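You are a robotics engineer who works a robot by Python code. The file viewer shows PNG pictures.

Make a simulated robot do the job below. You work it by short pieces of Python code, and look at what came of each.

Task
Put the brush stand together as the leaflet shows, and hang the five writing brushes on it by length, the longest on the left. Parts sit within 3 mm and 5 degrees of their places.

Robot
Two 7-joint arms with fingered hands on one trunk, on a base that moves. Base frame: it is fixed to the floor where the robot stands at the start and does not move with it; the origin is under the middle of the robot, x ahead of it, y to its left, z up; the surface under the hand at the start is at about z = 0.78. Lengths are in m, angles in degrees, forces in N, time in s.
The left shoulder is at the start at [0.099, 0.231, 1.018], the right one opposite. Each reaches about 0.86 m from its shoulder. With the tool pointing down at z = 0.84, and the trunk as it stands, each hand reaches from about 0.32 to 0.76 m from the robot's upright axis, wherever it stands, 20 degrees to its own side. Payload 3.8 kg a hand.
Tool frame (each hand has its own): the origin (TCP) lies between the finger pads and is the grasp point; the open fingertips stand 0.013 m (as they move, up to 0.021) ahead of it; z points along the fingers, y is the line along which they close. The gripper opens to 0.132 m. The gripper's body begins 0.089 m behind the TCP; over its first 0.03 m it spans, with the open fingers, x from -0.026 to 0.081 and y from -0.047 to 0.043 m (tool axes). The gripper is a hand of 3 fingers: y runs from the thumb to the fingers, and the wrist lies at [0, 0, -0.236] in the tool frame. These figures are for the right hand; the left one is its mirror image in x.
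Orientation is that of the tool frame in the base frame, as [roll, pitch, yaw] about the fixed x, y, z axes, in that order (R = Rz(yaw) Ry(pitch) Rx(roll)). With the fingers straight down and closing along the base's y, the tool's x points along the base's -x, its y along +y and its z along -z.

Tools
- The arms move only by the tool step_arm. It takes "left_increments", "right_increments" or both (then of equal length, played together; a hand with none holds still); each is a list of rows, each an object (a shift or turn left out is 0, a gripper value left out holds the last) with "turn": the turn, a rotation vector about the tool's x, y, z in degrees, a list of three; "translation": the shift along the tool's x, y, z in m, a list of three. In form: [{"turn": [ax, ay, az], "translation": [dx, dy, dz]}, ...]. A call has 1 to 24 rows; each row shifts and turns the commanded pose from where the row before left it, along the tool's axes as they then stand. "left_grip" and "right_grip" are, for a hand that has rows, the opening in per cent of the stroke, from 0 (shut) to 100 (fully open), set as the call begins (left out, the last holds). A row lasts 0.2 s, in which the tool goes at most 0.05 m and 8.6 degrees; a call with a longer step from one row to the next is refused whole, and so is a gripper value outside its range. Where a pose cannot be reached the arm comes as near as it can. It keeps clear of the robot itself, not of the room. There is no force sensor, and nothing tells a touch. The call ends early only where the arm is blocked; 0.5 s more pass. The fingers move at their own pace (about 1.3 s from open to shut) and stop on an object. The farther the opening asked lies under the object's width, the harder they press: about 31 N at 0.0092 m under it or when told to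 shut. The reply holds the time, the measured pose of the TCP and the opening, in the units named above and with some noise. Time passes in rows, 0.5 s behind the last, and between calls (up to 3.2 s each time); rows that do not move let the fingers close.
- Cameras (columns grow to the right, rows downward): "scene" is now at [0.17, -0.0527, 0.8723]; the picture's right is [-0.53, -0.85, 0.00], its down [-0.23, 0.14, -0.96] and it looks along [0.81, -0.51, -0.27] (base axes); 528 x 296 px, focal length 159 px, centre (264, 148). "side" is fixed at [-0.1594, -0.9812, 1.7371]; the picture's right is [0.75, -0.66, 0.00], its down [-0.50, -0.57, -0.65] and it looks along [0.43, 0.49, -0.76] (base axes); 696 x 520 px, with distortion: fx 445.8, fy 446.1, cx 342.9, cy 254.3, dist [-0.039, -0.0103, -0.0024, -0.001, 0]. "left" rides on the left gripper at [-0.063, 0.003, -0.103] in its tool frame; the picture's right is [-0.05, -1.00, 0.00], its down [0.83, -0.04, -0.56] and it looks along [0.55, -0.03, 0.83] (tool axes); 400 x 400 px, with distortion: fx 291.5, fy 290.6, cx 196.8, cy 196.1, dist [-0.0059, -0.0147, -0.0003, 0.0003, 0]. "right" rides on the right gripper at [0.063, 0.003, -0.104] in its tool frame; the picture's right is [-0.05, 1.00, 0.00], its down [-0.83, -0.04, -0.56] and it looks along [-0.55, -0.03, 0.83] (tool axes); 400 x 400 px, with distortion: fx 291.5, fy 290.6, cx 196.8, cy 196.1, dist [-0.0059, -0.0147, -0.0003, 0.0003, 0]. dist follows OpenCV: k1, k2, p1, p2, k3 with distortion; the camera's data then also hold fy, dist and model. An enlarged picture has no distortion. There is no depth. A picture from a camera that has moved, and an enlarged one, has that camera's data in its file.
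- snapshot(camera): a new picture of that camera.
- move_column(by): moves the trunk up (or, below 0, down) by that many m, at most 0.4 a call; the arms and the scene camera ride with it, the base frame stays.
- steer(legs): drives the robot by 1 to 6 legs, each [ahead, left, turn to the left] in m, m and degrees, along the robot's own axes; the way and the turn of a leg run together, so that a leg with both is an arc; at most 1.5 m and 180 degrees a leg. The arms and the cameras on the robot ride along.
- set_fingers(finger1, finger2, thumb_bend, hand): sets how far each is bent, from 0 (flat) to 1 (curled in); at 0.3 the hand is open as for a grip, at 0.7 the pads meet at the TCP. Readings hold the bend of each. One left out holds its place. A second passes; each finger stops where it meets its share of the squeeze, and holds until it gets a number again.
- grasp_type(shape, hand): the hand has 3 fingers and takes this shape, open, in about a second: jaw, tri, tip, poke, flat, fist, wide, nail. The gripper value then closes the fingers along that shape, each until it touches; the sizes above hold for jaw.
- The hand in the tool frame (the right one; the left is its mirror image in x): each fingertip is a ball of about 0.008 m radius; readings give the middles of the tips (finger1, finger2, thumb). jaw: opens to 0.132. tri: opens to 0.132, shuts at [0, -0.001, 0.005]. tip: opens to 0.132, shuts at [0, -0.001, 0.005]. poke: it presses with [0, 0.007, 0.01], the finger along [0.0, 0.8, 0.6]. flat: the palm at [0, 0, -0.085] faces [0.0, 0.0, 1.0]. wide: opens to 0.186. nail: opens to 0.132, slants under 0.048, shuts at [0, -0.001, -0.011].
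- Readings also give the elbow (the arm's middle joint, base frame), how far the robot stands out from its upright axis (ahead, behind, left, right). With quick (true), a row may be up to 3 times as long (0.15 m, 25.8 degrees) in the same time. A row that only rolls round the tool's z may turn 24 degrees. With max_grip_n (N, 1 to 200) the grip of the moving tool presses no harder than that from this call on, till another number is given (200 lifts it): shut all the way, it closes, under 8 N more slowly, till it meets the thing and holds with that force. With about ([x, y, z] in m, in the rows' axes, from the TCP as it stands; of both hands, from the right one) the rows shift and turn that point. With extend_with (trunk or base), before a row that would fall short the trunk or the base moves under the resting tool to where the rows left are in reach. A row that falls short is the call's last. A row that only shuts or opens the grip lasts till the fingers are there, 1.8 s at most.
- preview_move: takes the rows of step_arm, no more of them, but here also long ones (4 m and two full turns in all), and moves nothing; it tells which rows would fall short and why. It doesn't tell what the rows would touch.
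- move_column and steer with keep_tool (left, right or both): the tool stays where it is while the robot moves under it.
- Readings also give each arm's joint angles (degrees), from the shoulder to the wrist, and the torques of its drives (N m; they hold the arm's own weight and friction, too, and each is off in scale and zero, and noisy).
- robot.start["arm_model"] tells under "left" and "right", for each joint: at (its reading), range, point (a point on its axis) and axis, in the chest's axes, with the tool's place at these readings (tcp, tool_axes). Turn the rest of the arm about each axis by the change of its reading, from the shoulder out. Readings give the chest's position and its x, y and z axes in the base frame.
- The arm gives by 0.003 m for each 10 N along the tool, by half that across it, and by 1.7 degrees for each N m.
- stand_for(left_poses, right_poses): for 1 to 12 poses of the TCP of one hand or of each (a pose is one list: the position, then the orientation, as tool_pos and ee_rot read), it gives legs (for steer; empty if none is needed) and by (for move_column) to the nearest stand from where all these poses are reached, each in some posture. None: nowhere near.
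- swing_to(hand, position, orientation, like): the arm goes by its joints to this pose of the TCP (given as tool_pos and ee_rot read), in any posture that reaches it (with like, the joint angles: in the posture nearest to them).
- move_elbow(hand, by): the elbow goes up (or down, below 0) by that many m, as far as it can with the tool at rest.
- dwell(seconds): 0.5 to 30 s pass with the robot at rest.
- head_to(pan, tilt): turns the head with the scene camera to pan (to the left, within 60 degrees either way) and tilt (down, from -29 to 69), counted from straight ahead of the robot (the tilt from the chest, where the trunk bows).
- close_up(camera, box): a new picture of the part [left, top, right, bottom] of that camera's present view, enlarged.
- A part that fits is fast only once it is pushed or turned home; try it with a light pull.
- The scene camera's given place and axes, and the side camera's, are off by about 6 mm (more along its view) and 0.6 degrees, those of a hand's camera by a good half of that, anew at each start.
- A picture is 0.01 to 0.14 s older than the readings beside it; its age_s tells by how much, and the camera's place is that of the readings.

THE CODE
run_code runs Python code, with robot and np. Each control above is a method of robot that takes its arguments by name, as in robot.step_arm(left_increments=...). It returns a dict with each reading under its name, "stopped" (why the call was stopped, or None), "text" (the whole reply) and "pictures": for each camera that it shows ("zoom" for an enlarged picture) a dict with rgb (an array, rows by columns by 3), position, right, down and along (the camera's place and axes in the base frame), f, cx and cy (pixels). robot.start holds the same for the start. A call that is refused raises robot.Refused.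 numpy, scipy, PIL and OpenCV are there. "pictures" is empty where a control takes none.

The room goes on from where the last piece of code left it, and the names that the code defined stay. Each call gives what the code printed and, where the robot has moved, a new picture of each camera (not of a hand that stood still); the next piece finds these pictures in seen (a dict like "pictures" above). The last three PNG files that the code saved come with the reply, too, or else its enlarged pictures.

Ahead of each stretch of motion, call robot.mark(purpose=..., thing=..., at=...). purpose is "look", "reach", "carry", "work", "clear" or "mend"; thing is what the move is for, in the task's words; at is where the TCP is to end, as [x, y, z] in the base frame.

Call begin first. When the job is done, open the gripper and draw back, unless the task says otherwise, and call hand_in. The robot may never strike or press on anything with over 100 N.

Request:
begin()

```text
The code runs in /workdir/runs/start0.
clock: 0.0
left_tool_pos: [0.4392, -0.0104, 1.1086]
left_ee_rot: [-180.0, 0.2, -179.9]
left_gripper_width: 0.1317
left_shape: jaw
left_bend: [0.3, 0.3, 0.3]
left_fingertips: [[-0.0114, 0.0736, 0.0053], [0.0118, 0.074, 0.0045], [-0.0004, -0.0759, 0.0038]]
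left_joint angles: [154.5, 39.8, -67.1, 74.4, -59.9, 115.2, -11.0]
left_joint torques: [14.75, 3.16, 4.35, -2.71, 0.08, 0.01, -0.03]
left_elbow: [0.362, 0.2445, 1.2056]
right_tool_pos: [0.372, -0.4953, 0.9915]
right_ee_rot: [-179.9, 0.1, 180.0]
right_gripper_width: 0.132
right_shape: jaw
right_bend: [0.3, 0.3, 0.3]
right_fingertips: [[0.0116, 0.0734, 0.0055], [-0.0123, 0.0741, 0.0047], [0.0003, -0.0753, 0.0042]]
right_joint angles: [-46.8, 101.8, 107.0, 96.3, -71.9, 115.2, 107.7]
right_joint torques: [3.76, 1.05, 6.2, -1.38, 0.01, 0.02, 0.03]
right_elbow: [0.1111, -0.5494, 1.0929]
trunk travel left (down, up): [-0.3, 0.182]
robot x, y, heading: [-0.0004, 0.0019, 0.0]
stands out: [0.526, 0.289, 0.314, 0.614]
chest position: [0.0541, -0.0, 1.0025]
chest axes: [[0.8433, 0.0, -0.5375], [0.0, 1.0, 0.0], [0.5375, 0.0, 0.8433]]
head pan, tilt: [-32.2, 15.8]
at 0 s; pictures: scene, right, left, side
```

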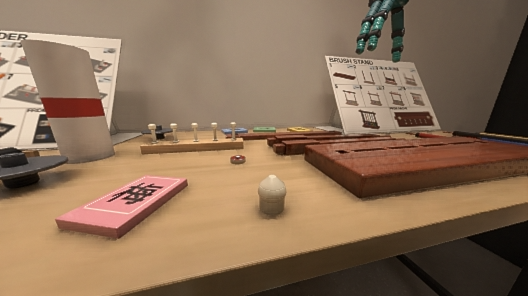

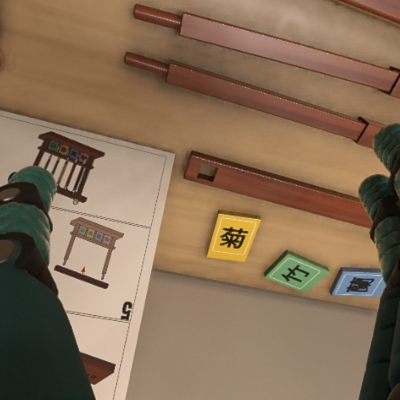

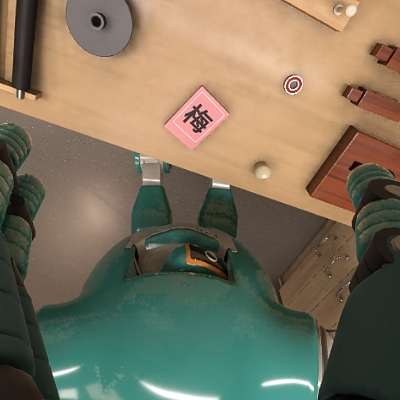

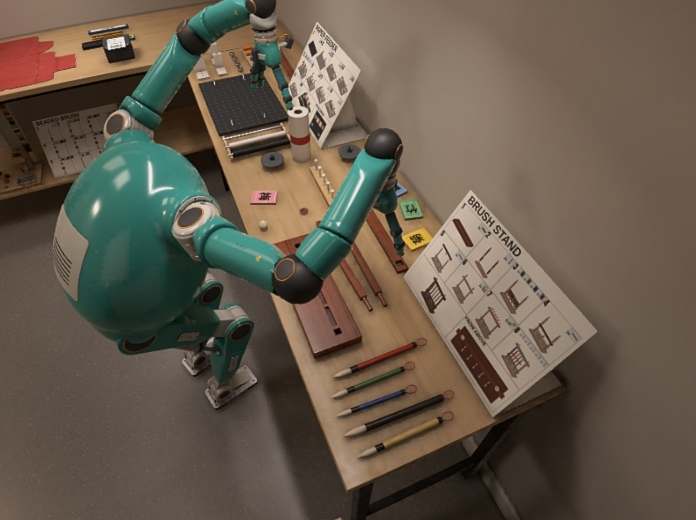

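```python
print(robot.start.keys())
from PIL import Image
def sv(r,name):
    p=r['pictures']['zoom']; Image.fromarray(p['rgb']).save(name); return p
z1=sv(robot.close_up(camera='scene',box=[320,45,450,140]),'a.png')
z2=sv(robot.close_up(camera='side',box=[400,185,600,420]),'b.png')
print({k:v for k,v in z1.items() if k!='rgb'}, z1['rgb'].shape, z2['rgb'].shape)
print(robot.start['arm_model'])
```

```text
dict_keys(['stopped', 'text', 'clock', 'left_tool_pos', 'left_ee_rot', 'left_gripper_width', 'left_shape', 'left_bend', 'left_fingertips', 'left_joint angles', 'left_joint torques', 'left_elbow', 'right_tool_pos', 'right_ee_rot', 'right_gripper_width', 'right_shape', 'right_bend', 'right_fingertips', 'right_joint angles', 'right_joint torques', 'right_elbow', 'trunk travel left (down, up)', 'robot x, y, heading', 'stands out', 'chest position', 'chest axes', 'head pan, tilt', 'pictures', 'arm_model'])
{'position': array([ 0.17  , -0.0527,  0.8723]), 'right': array([-0.5323, -0.8465,  0.    ]), 'down': array([-0.2306,  0.145 , -0.9622]), 'along': array([ 0.8145, -0.5122, -0.2724]), 'f': 494.5, 'cx': -113.0, 'cy': 320.9, 'age_s': 0.046} (296, 528, 3) (517, 696, 3)
{'left': {'at': [154.52, 39.84, -67.11, 74.36, -59.93, 115.16, -10.97], 'range': [[-66.0, 170.0], [-23.0, 147.0], [-147.0, 147.0], [2.0, 144.0], [-164.0, 164.0], [-115.0, 115.0], [-172.0, 172.0]], 'point': [[0.02, 0.1739, 0.0], [0.0288, 0.2314, 0.0371], [0.0672, 0.2432, 0.1251], [0.1509, 0.2424, 0.3367], [0.1558, 0.1689, 0.404], [0.1388, -0.0108, 0.4954], [0.1685, -0.0108, 0.4491]], 'axis': [[0.0, -0.9553, -0.2955], [-0.9027, -0.1271, 0.411], [-0.397, -0.1218, -0.9097], [0.8961, -0.2657, -0.3555], [0.084, 0.8881, -0.452], [0.8262, 0.1915, 0.5299], [-0.54, 0.0007, 0.8417]], 'slides': [False, False, False, False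, False, False, False], 'tcp': [0.2664, -0.0109, 0.2965], 'tool_axes': [[-0.8417, -0.0012, -0.54], [-0.0007, 1.0, -0.0012], [0.54, -0.0007, -0.8417]]}, 'right': {'at': [-46.76, 101.76, 106.97, 96.33, -71.92, 115.16, 107.7], 'range': [[-66.0, 170.0], [-23.0, 147.0], [-147.0, 147.0], [2.0, 144.0], [-164.0, 164.0], [-115.0, 115.0], [-172.0, 172.0]], 'point': [[0.02, -0.1739, 0.0], [0.0051, -0.241, 0.0061], [-0.0015, -0.3349, 0.0286], [-0.0025, -0.5488, 0.1062], [0.0446, -0.5506, 0.1941], [0.1454, -0.4949, 0.3605], [0.175, -0.495, 0.3142]], 'axis': [[0.0, -0.9553, 0.2955], [-0.685, 0.2153, 0.696], [-0.069, -0.9702, 0.2322], [-0.8668, 0.1735, 0.4674], [0.4984, 0.275, 0.8222], [-0.2557, 0.9528, -0.1637], [0.5379, -0.0005, -0.843]], 'slides': [False, False, False, False, False, False, False], 'tcp': [0.2725, -0.4951, 0.1613], 'tool_axes': [[-0.843, 0.0004, -0.5379], [0.0006, 1.0, -0.0002], [0.5379, -0.0005, -0.843]]}}
at 0 s; pictures: a.png, b.png
```

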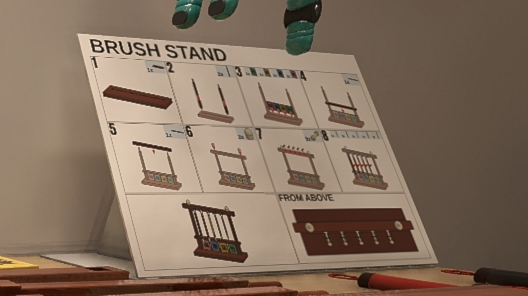

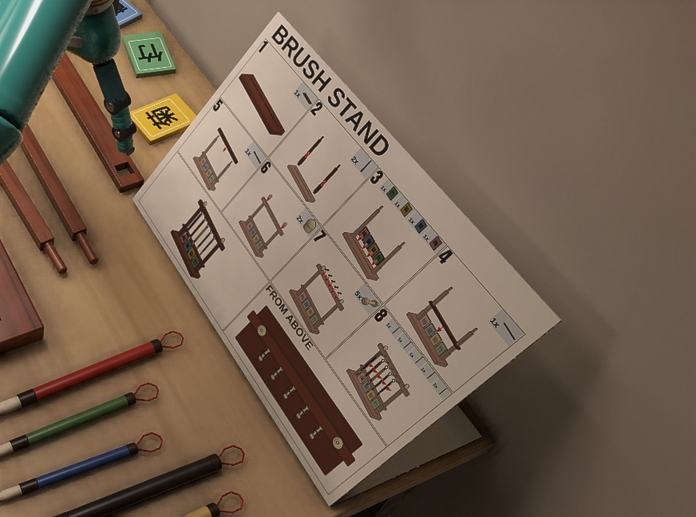

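```python
import cv2
def zoom(cam,box,name=None):
    p=robot.close_up(camera=cam,box=list(box))['pictures']['zoom']
    if name: Image.fromarray(p['rgb']).save(name)
    return p
def mosaic(cam,box,nx,ny,name=None):
    # stitches enlarged pictures to a big one
    l,t,r,b=box; rows=[]
    for j in range(ny):
        row=[]
        for i in range(nx):
            p=zoom(cam,[l+(r-l)*i/nx,t+(b-t)*j/ny,l+(r-l)*(i+1)/nx,t+(b-t)*(j+1)/ny])
            row.append(p)
        rows.append(row)
    return rows
a=zoom('scene',[322,52,410,101],'a.png')
b=zoom('scene',[335,87,440,136],'b.png')
c=zoom('side',[445,200,561,287],'c.png')
for p in (a,b,c): print(p['rgb'].shape,p['f'],p['cx'],p['cy'])
```

```text
(296, 528, 3) 952.3 -348.0 577.0
(296, 528, 3) 798.1 -357.0 331.5
(517, 696, 3) 2618.5 -601.2 320.8
at 0 s; pictures: a.png, b.png, c.png
```

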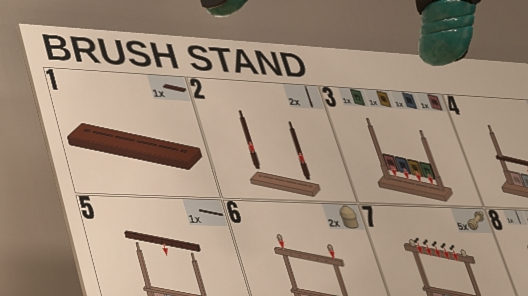

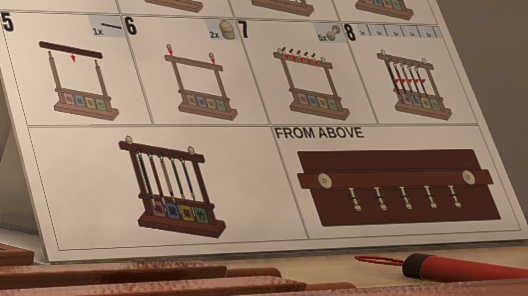

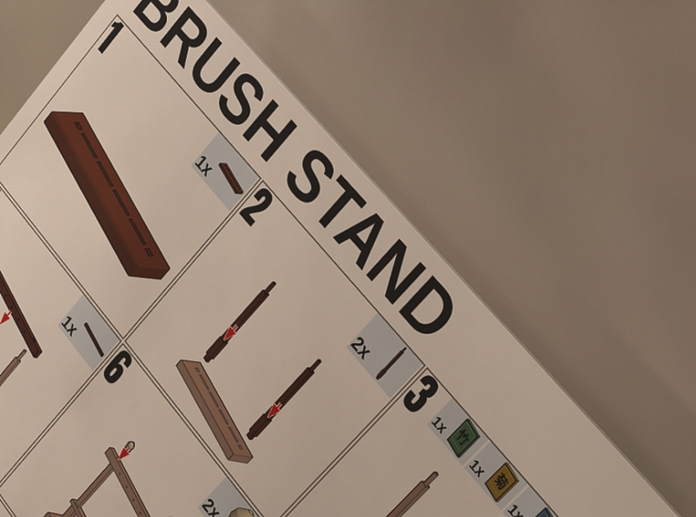

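```python
def cam_R(p): return np.array([p['right'],p['down'],p['along']]).T
def proj(p,P):
    P=np.asarray(P,float); q=(P-p['position'])@cam_R(p)
    x=q[...,0]/q[...,2]; y=q[...,1]/q[...,2]
    if 'dist' in p and p['dist'] is not None:
        k1,k2,p1,p2,k3=p['dist']; r2=x*x+y*y; k=1+k1*r2+k2*r2*r2+k3*r2**3
        x,y=x*k+2*p1*x*y+p2*(r2+2*x*x), y*k+p1*(r2+2*y*y)+2*p2*x*y
    return np.stack([p['f']*x+p['cx'],p.get('fy',p['f'])*y+p['cy']],-1)
def ray(p,uv):
    uv=np.asarray(uv,float)
    x=(uv[...,0]-p['cx'])/p['f']; y=(uv[...,1]-p['cy'])/p.get('fy',p['f'])
    if 'dist' in p and p['dist'] is not None:
        k1,k2,p1,p2,k3=p['dist']; x0,y0=x,y
        for _ in range(20):
            r2=x*x+y*y; k=1+k1*r2+k2*r2*r2+k3*r2**3
            x,y=(x0-(2*p1*x*y+p2*(r2+2*x*x)))/k,(y0-(p1*(r2+2*y*y)+2*p2*x*y))/k
    d=np.stack([x,y,np.ones_like(x)],-1)@cam_R(p).T
    return d/np.linalg.norm(d,axis=-1,keepdims=True)
def onz(p,uv,z):
    d=ray(p,uv); t=(z-p['position'][2])/d[...,2]
    return p['position']+d*t[...,None] if d.ndim>1 else p['position']+d*t
def tri(obs):
    A=np.zeros((3,3)); b=np.zeros(3)
    for p,uv in obs:
        d=ray(p,uv); M=np.eye(3)-np.outer(d,d); A+=M; b+=M@p['position']
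    X=np.linalg.solve(A,b)
    res=[np.linalg.norm(np.cross(X-p['position'],ray(p,uv))) for p,uv in obs]
    return X,np.round(res,4)
def bigpic(cam,box,scale=6):
    # one undistorted picture at scale x, from tiles
    base=robot.snapshot(camera=cam)['pictures'][cam]
    H,W=base['rgb'].shape[:2]
    l,t,r,b=box; tw,th=W/scale,H/scale
    nx=max(1,int(np.ceil((r-l)/(tw*0.85)))); ny=max(1,int(np.ceil((b-t)/(th*0.85))))
    F=base['f']*scale
    out=np.zeros((int((b-t)*scale),int((r-l)*scale),3),np.uint8)
    cx=(base['cx']-l)*scale; cy=(base['cy']-t)*scale
    for j in range(ny):
        for i in range(nx):
            x0=l+(r-l)*(i+.5)/nx-tw/2; y0=t+(b-t)*(j+.5)/ny-th/2
            x0=min(max(x0,0),W-tw); y0=min(max(y0,0),H-th)
            p=zoom(cam,[x0,y0,x0+tw,y0+th])
            s=F/p['f']
            M=np.array([[s,0,cx-s*p['cx']],[0,s,cy-s*p['cy']]])
            w=cv2.warpAffine(p['rgb'],M,(out.shape[1],out.shape[0]),flags=cv2.INTER_CUBIC)
            m=np.zeros(p['rgb'].shape[:2],np.uint8); m[2:-2,2:-2]=255
            m=cv2.warpAffine(m,M,(out.shape[1],out.shape[0]),flags=cv2.INTER_NEAREST)>0
            out[m]=w[m]
    return dict(rgb=out,position=np.array(p['position']),right=np.array(p['right']),down=np.array(p['down']),along=np.array(p['along']),f=F,cx=cx,cy=cy)
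S0=bigpic('side',[220,100,620,500])
print(S0['rgb'].shape,S0['f'],S0['cx'],S0['cy'])
Image.fromarray(S0['rgb']).resize((1200,1200)).save('a.png')
print({k:v for k,v in robot.start['pictures']['side'].items() if k!='rgb'})
```

```text
(2400, 2400, 3) 2674.8 737.3999999999999 925.8000000000001
{'position': array([-0.1594, -0.9812,  1.7371]), 'right': array([ 0.7487, -0.6629,  0.    ]), 'down': array([-0.5032, -0.5684, -0.651 ]), 'along': array([ 0.4315,  0.4874, -0.7591]), 'f': 445.8, 'cx': 342.9, 'cy': 254.3, 'fy': 446.1, 'dist': array([-0.039 , -0.0103, -0.0024, -0.001 ,  0.    ]), 'model': 'radial', 'age_s': 0.098}
at 0 s; pictures: a.png
```

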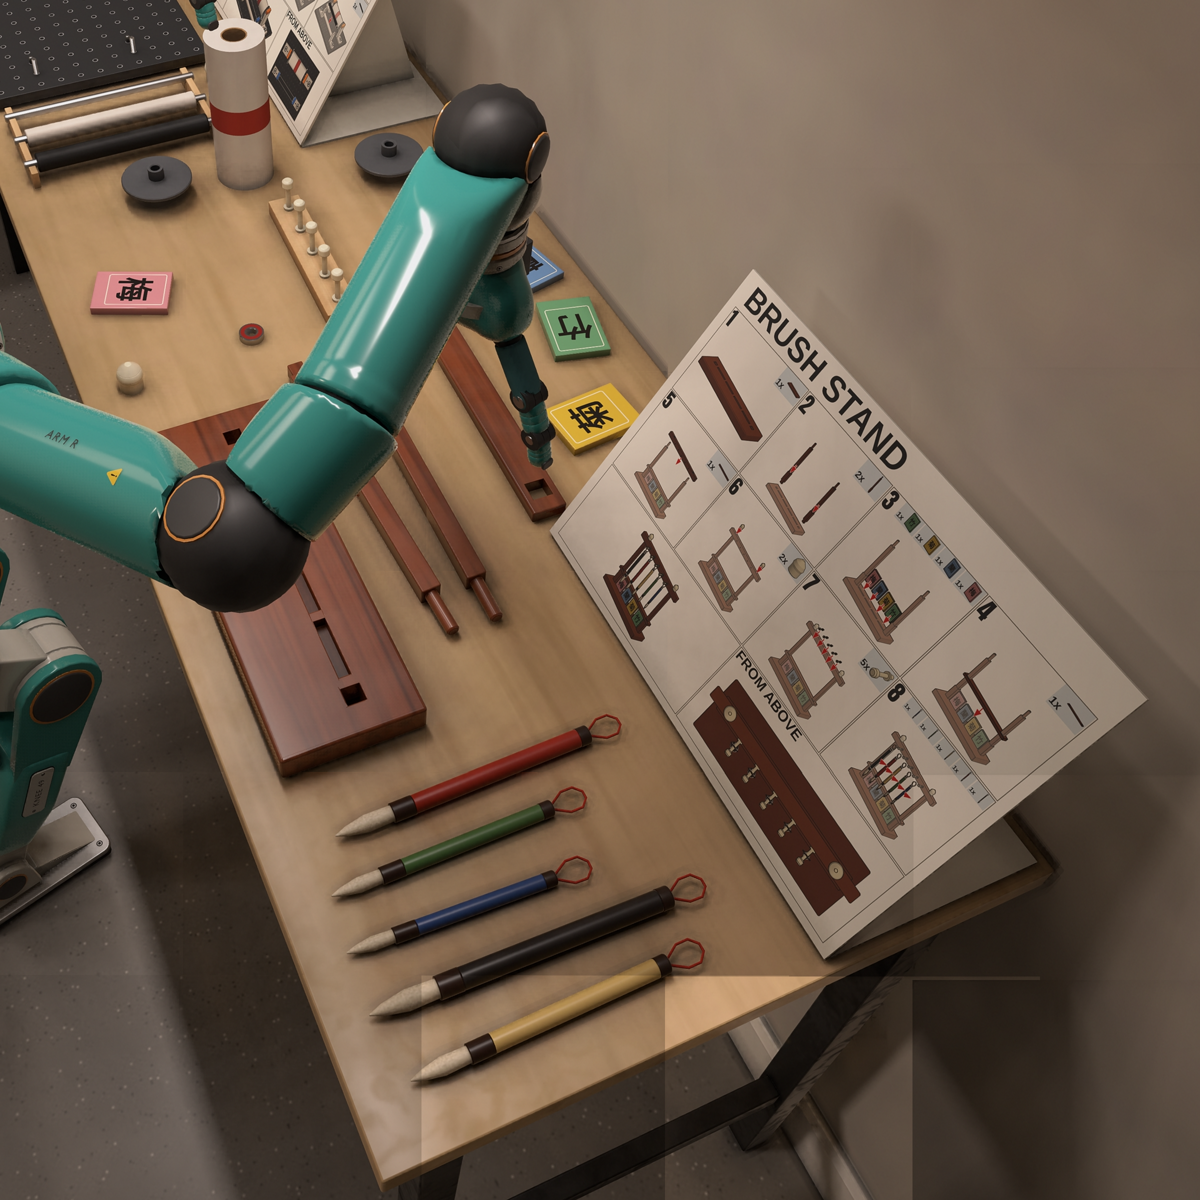

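```python
src=np.float32([(753,269),(1147,698),(826,957),(551,533)])*2
W,H=2000,1500
Hm=cv2.getPerspectiveTransform(src,np.float32([(0,0),(W,0),(W,H),(0,H)]))
LF=cv2.warpPerspective(S0['rgb'],Hm,(W,H),flags=cv2.INTER_CUBIC)
Image.fromarray(LF).save('leaf.png')
Image.fromarray(LF[120:1000,:1050]).save('a.png')
Image.fromarray(LF[120:1000,950:]).save('b.png')
Image.fromarray(LF[950:,:]).resize((1600,440)).save('c.png')
```

```text
at 0 s; pictures: a.png, b.png, c.png
```

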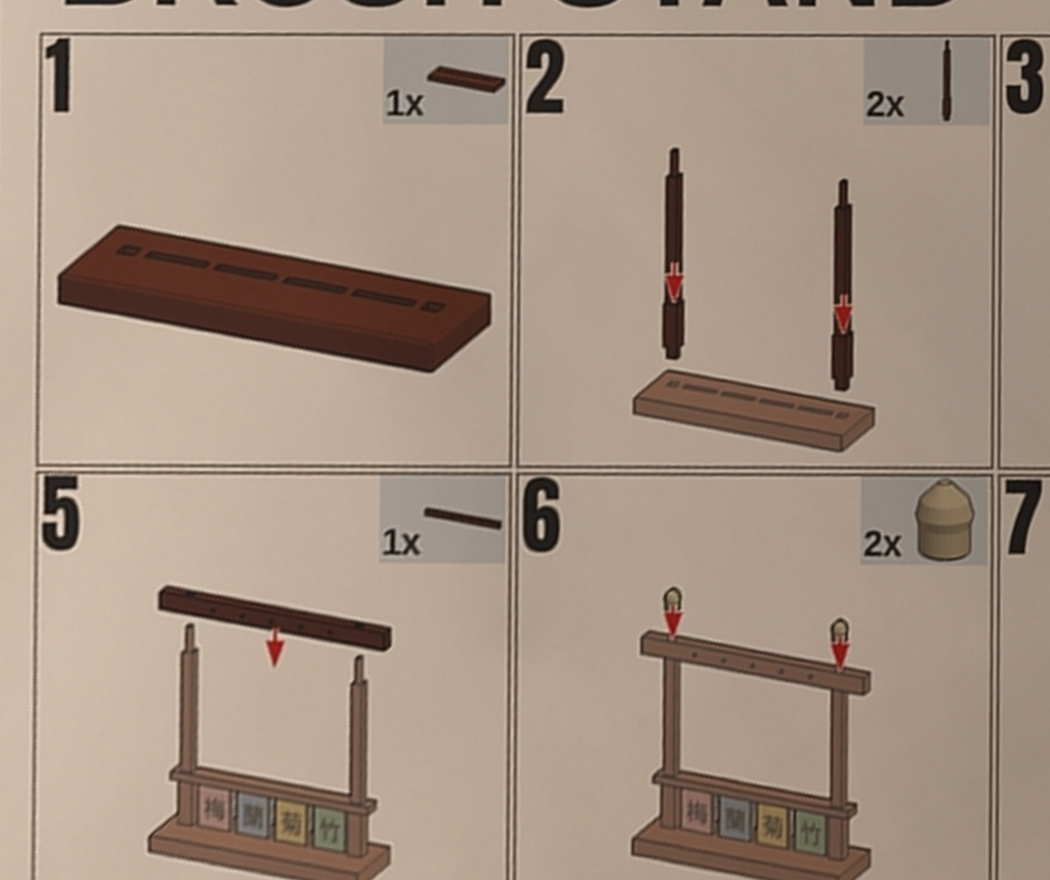

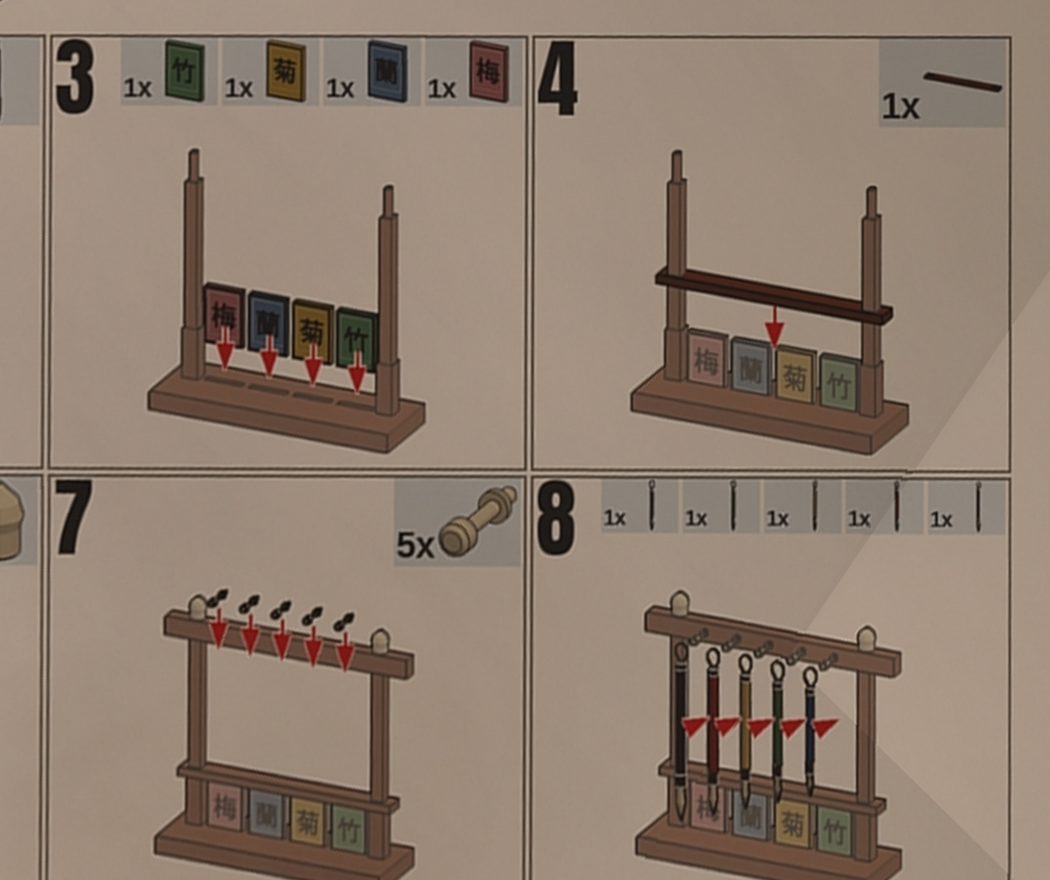

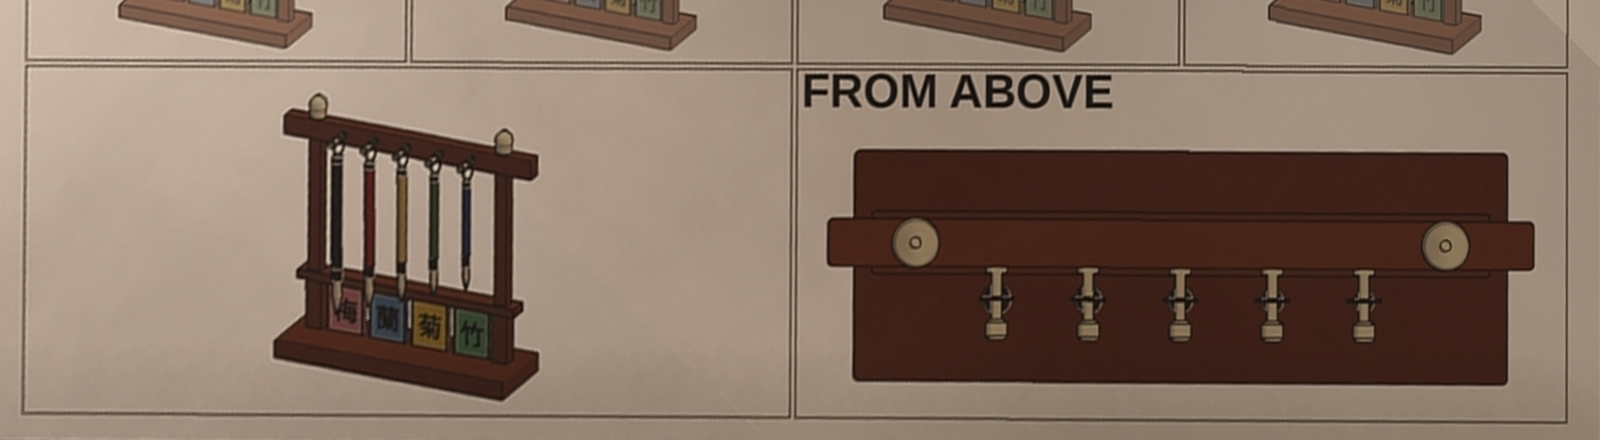

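```python
def ortho(p,x0,x1,y0,y1,z,res=0.001,grid=0.05,name=None):
    # picture: up = +x, left = +y
    xs=np.arange(x1,x0,-res); ys=np.arange(y1,y0,-res)
    X,Y=np.meshgrid(xs,ys,indexing='ij')
    P=np.stack([X,Y,np.full_like(X,z)],-1)
    uv=proj(p,P).astype(np.float32)
    im=cv2.remap(p['rgb'],uv[...,0],uv[...,1],cv2.INTER_CUBIC)
    im[((P-p['position'])@p['along'])<=0]=0
    im=np.ascontiguousarray(im)
    if grid:
        for gx in np.arange(np.ceil(x0/grid)*grid,x1,grid):
            r=int(round((x1-gx)/res)); cv2.putText(im,'%.2f'%gx,(2,r),0,0.4,(0,255,255),1)
            for gy in np.arange(np.ceil(y0/grid)*grid,y1,grid):
                c=int(round((y1-gy)/res)); cv2.drawMarker(im,(c,r),(0,255,255),0,5,1)
        for gy in np.arange(np.ceil(y0/grid)*grid,y1,grid):
            c=int(round((y1-gy)/res)); cv2.putText(im,'%.2f'%gy,(c-15,12),0,0.4,(0,255,255),1)
    if name: Image.fromarray(im).save(name)
    return im
ortho(S0,0.0,0.75,-0.95,0.25,0.78,res=0.0008,name='a.png')
Image.fromarray(LF[950:1500,280:780]).resize((1000,1100),Image.BICUBIC).save('b.png')
Image.fromarray(LF[590:1030,1000:1960]).resize((1920,880),Image.BICUBIC).save('c.png')
```

```text
at 0 s; pictures: a.png, b.png, c.png
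```

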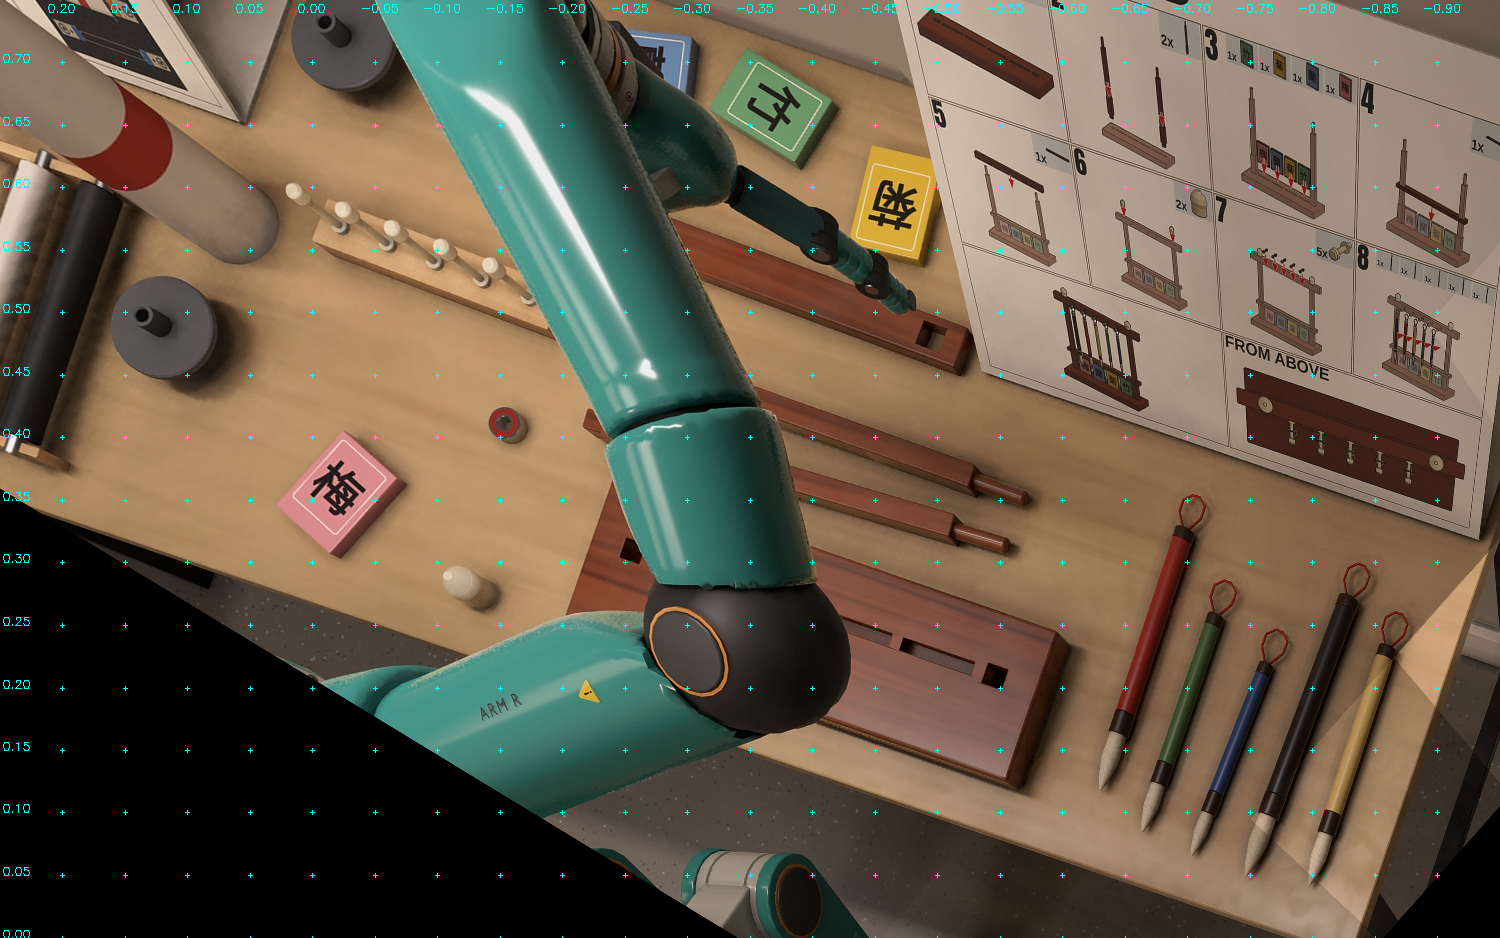

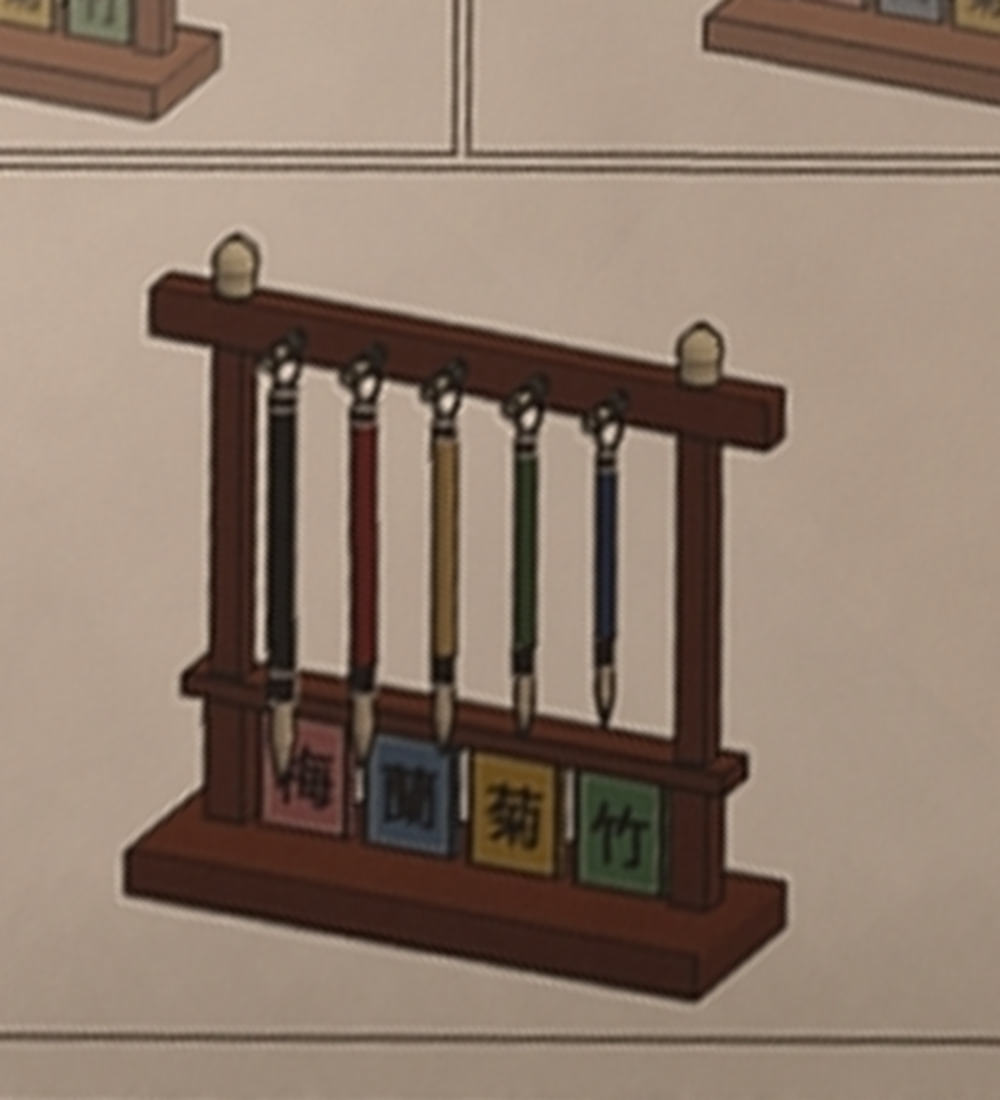

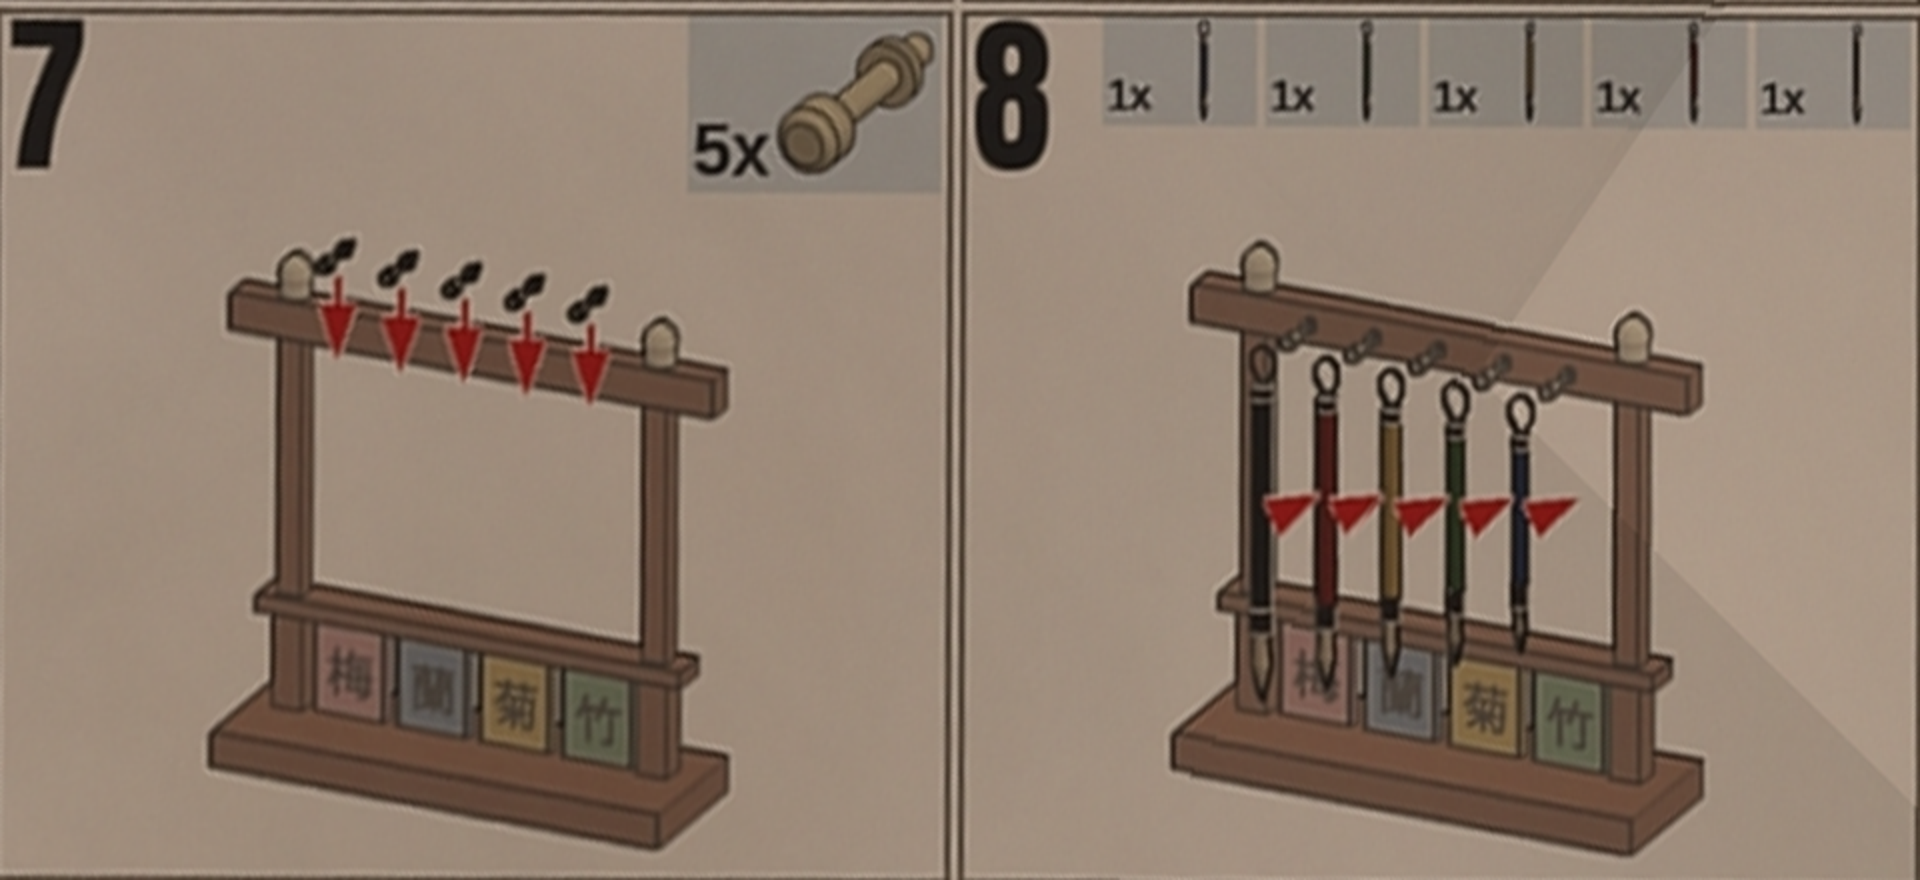

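```python
R0=bigpic('right',[0,0,400,400],3)
L0=bigpic('left',[0,0,400,400],3)
C0=bigpic('scene',[100,90,528,230],4)
Image.fromarray(R0['rgb']).save('a.png');Image.fromarray(L0['rgb']).save('b.png');Image.fromarray(C0['rgb']).save('c.png')
```

```text
at 0 s; pictures: a.png, b.png, c.png
```

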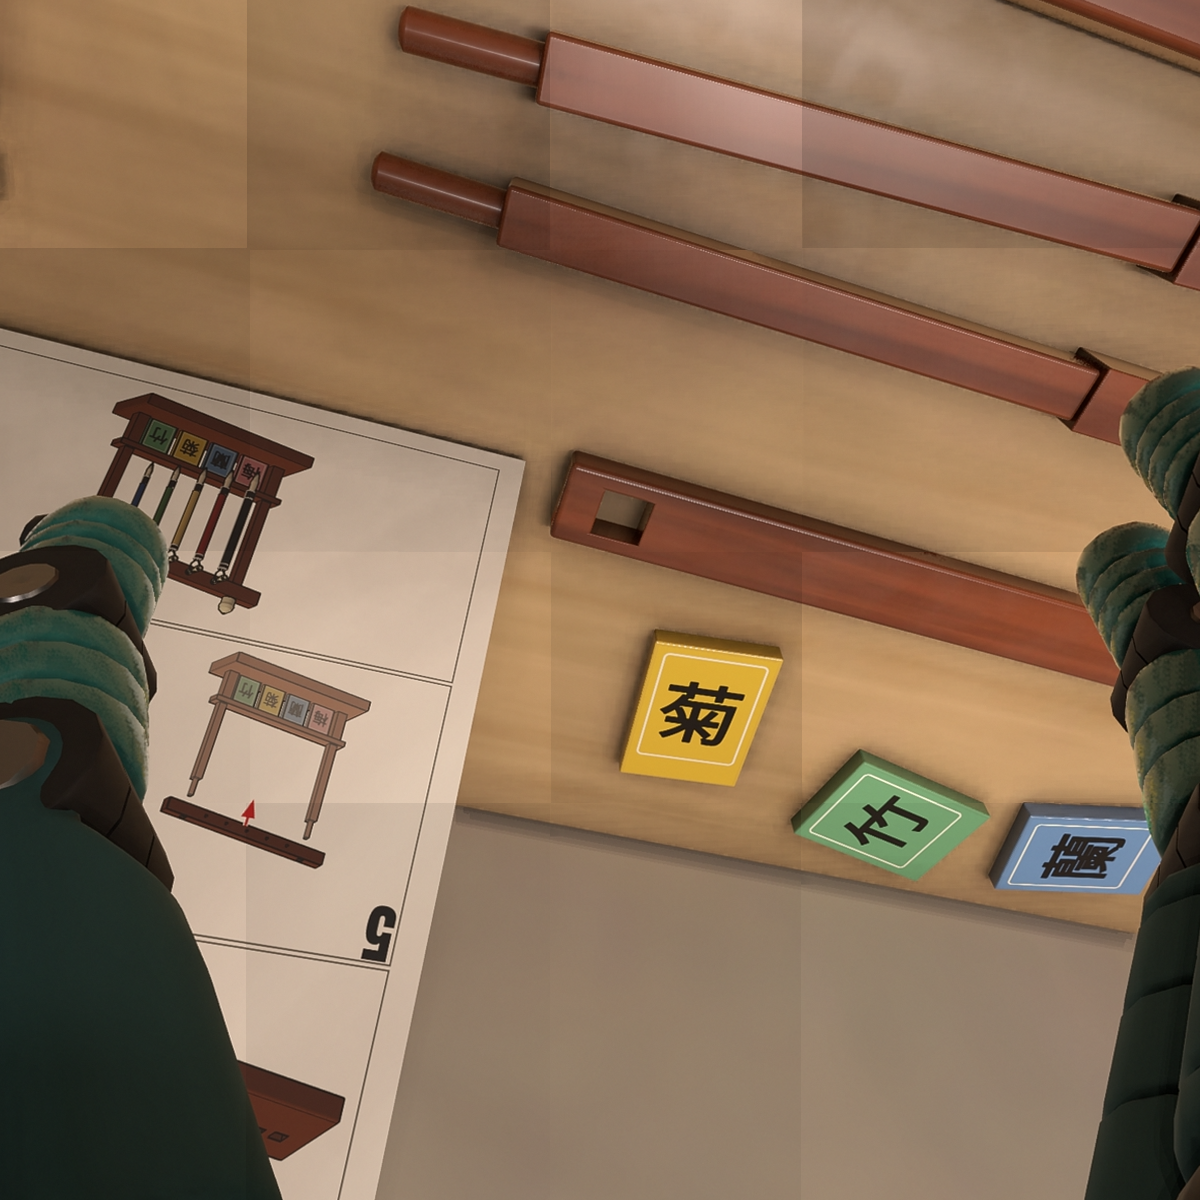

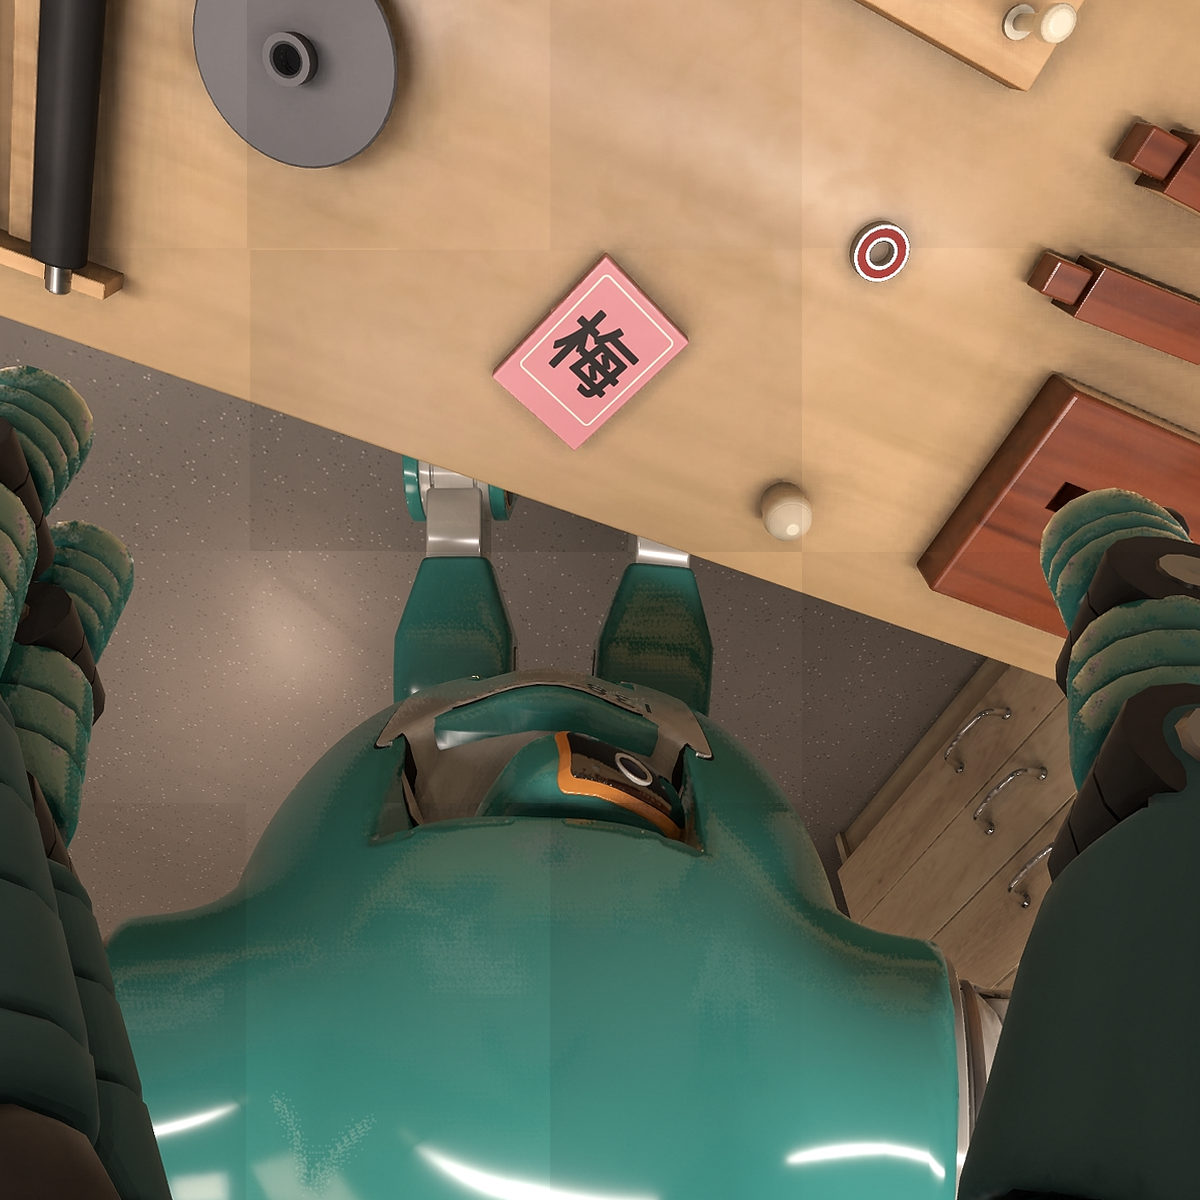

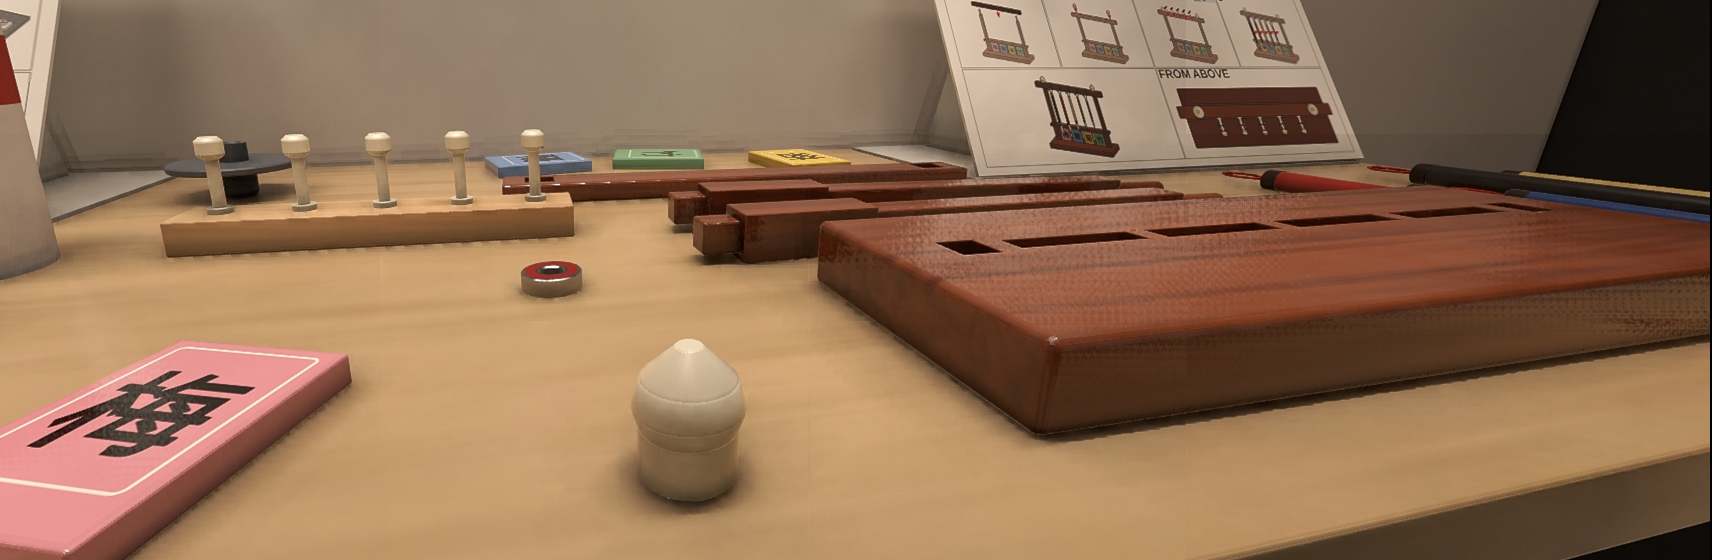

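```python
S1=bigpic('side',[0,0,380,220],5)
Image.fromarray(S1['rgb']).save('a.png')
C1=bigpic('scene',[0,0,528,296],3)
Image.fromarray(C1['rgb']).save('b.png')
```

```text
at 0 s; pictures: a.png, b.png
```

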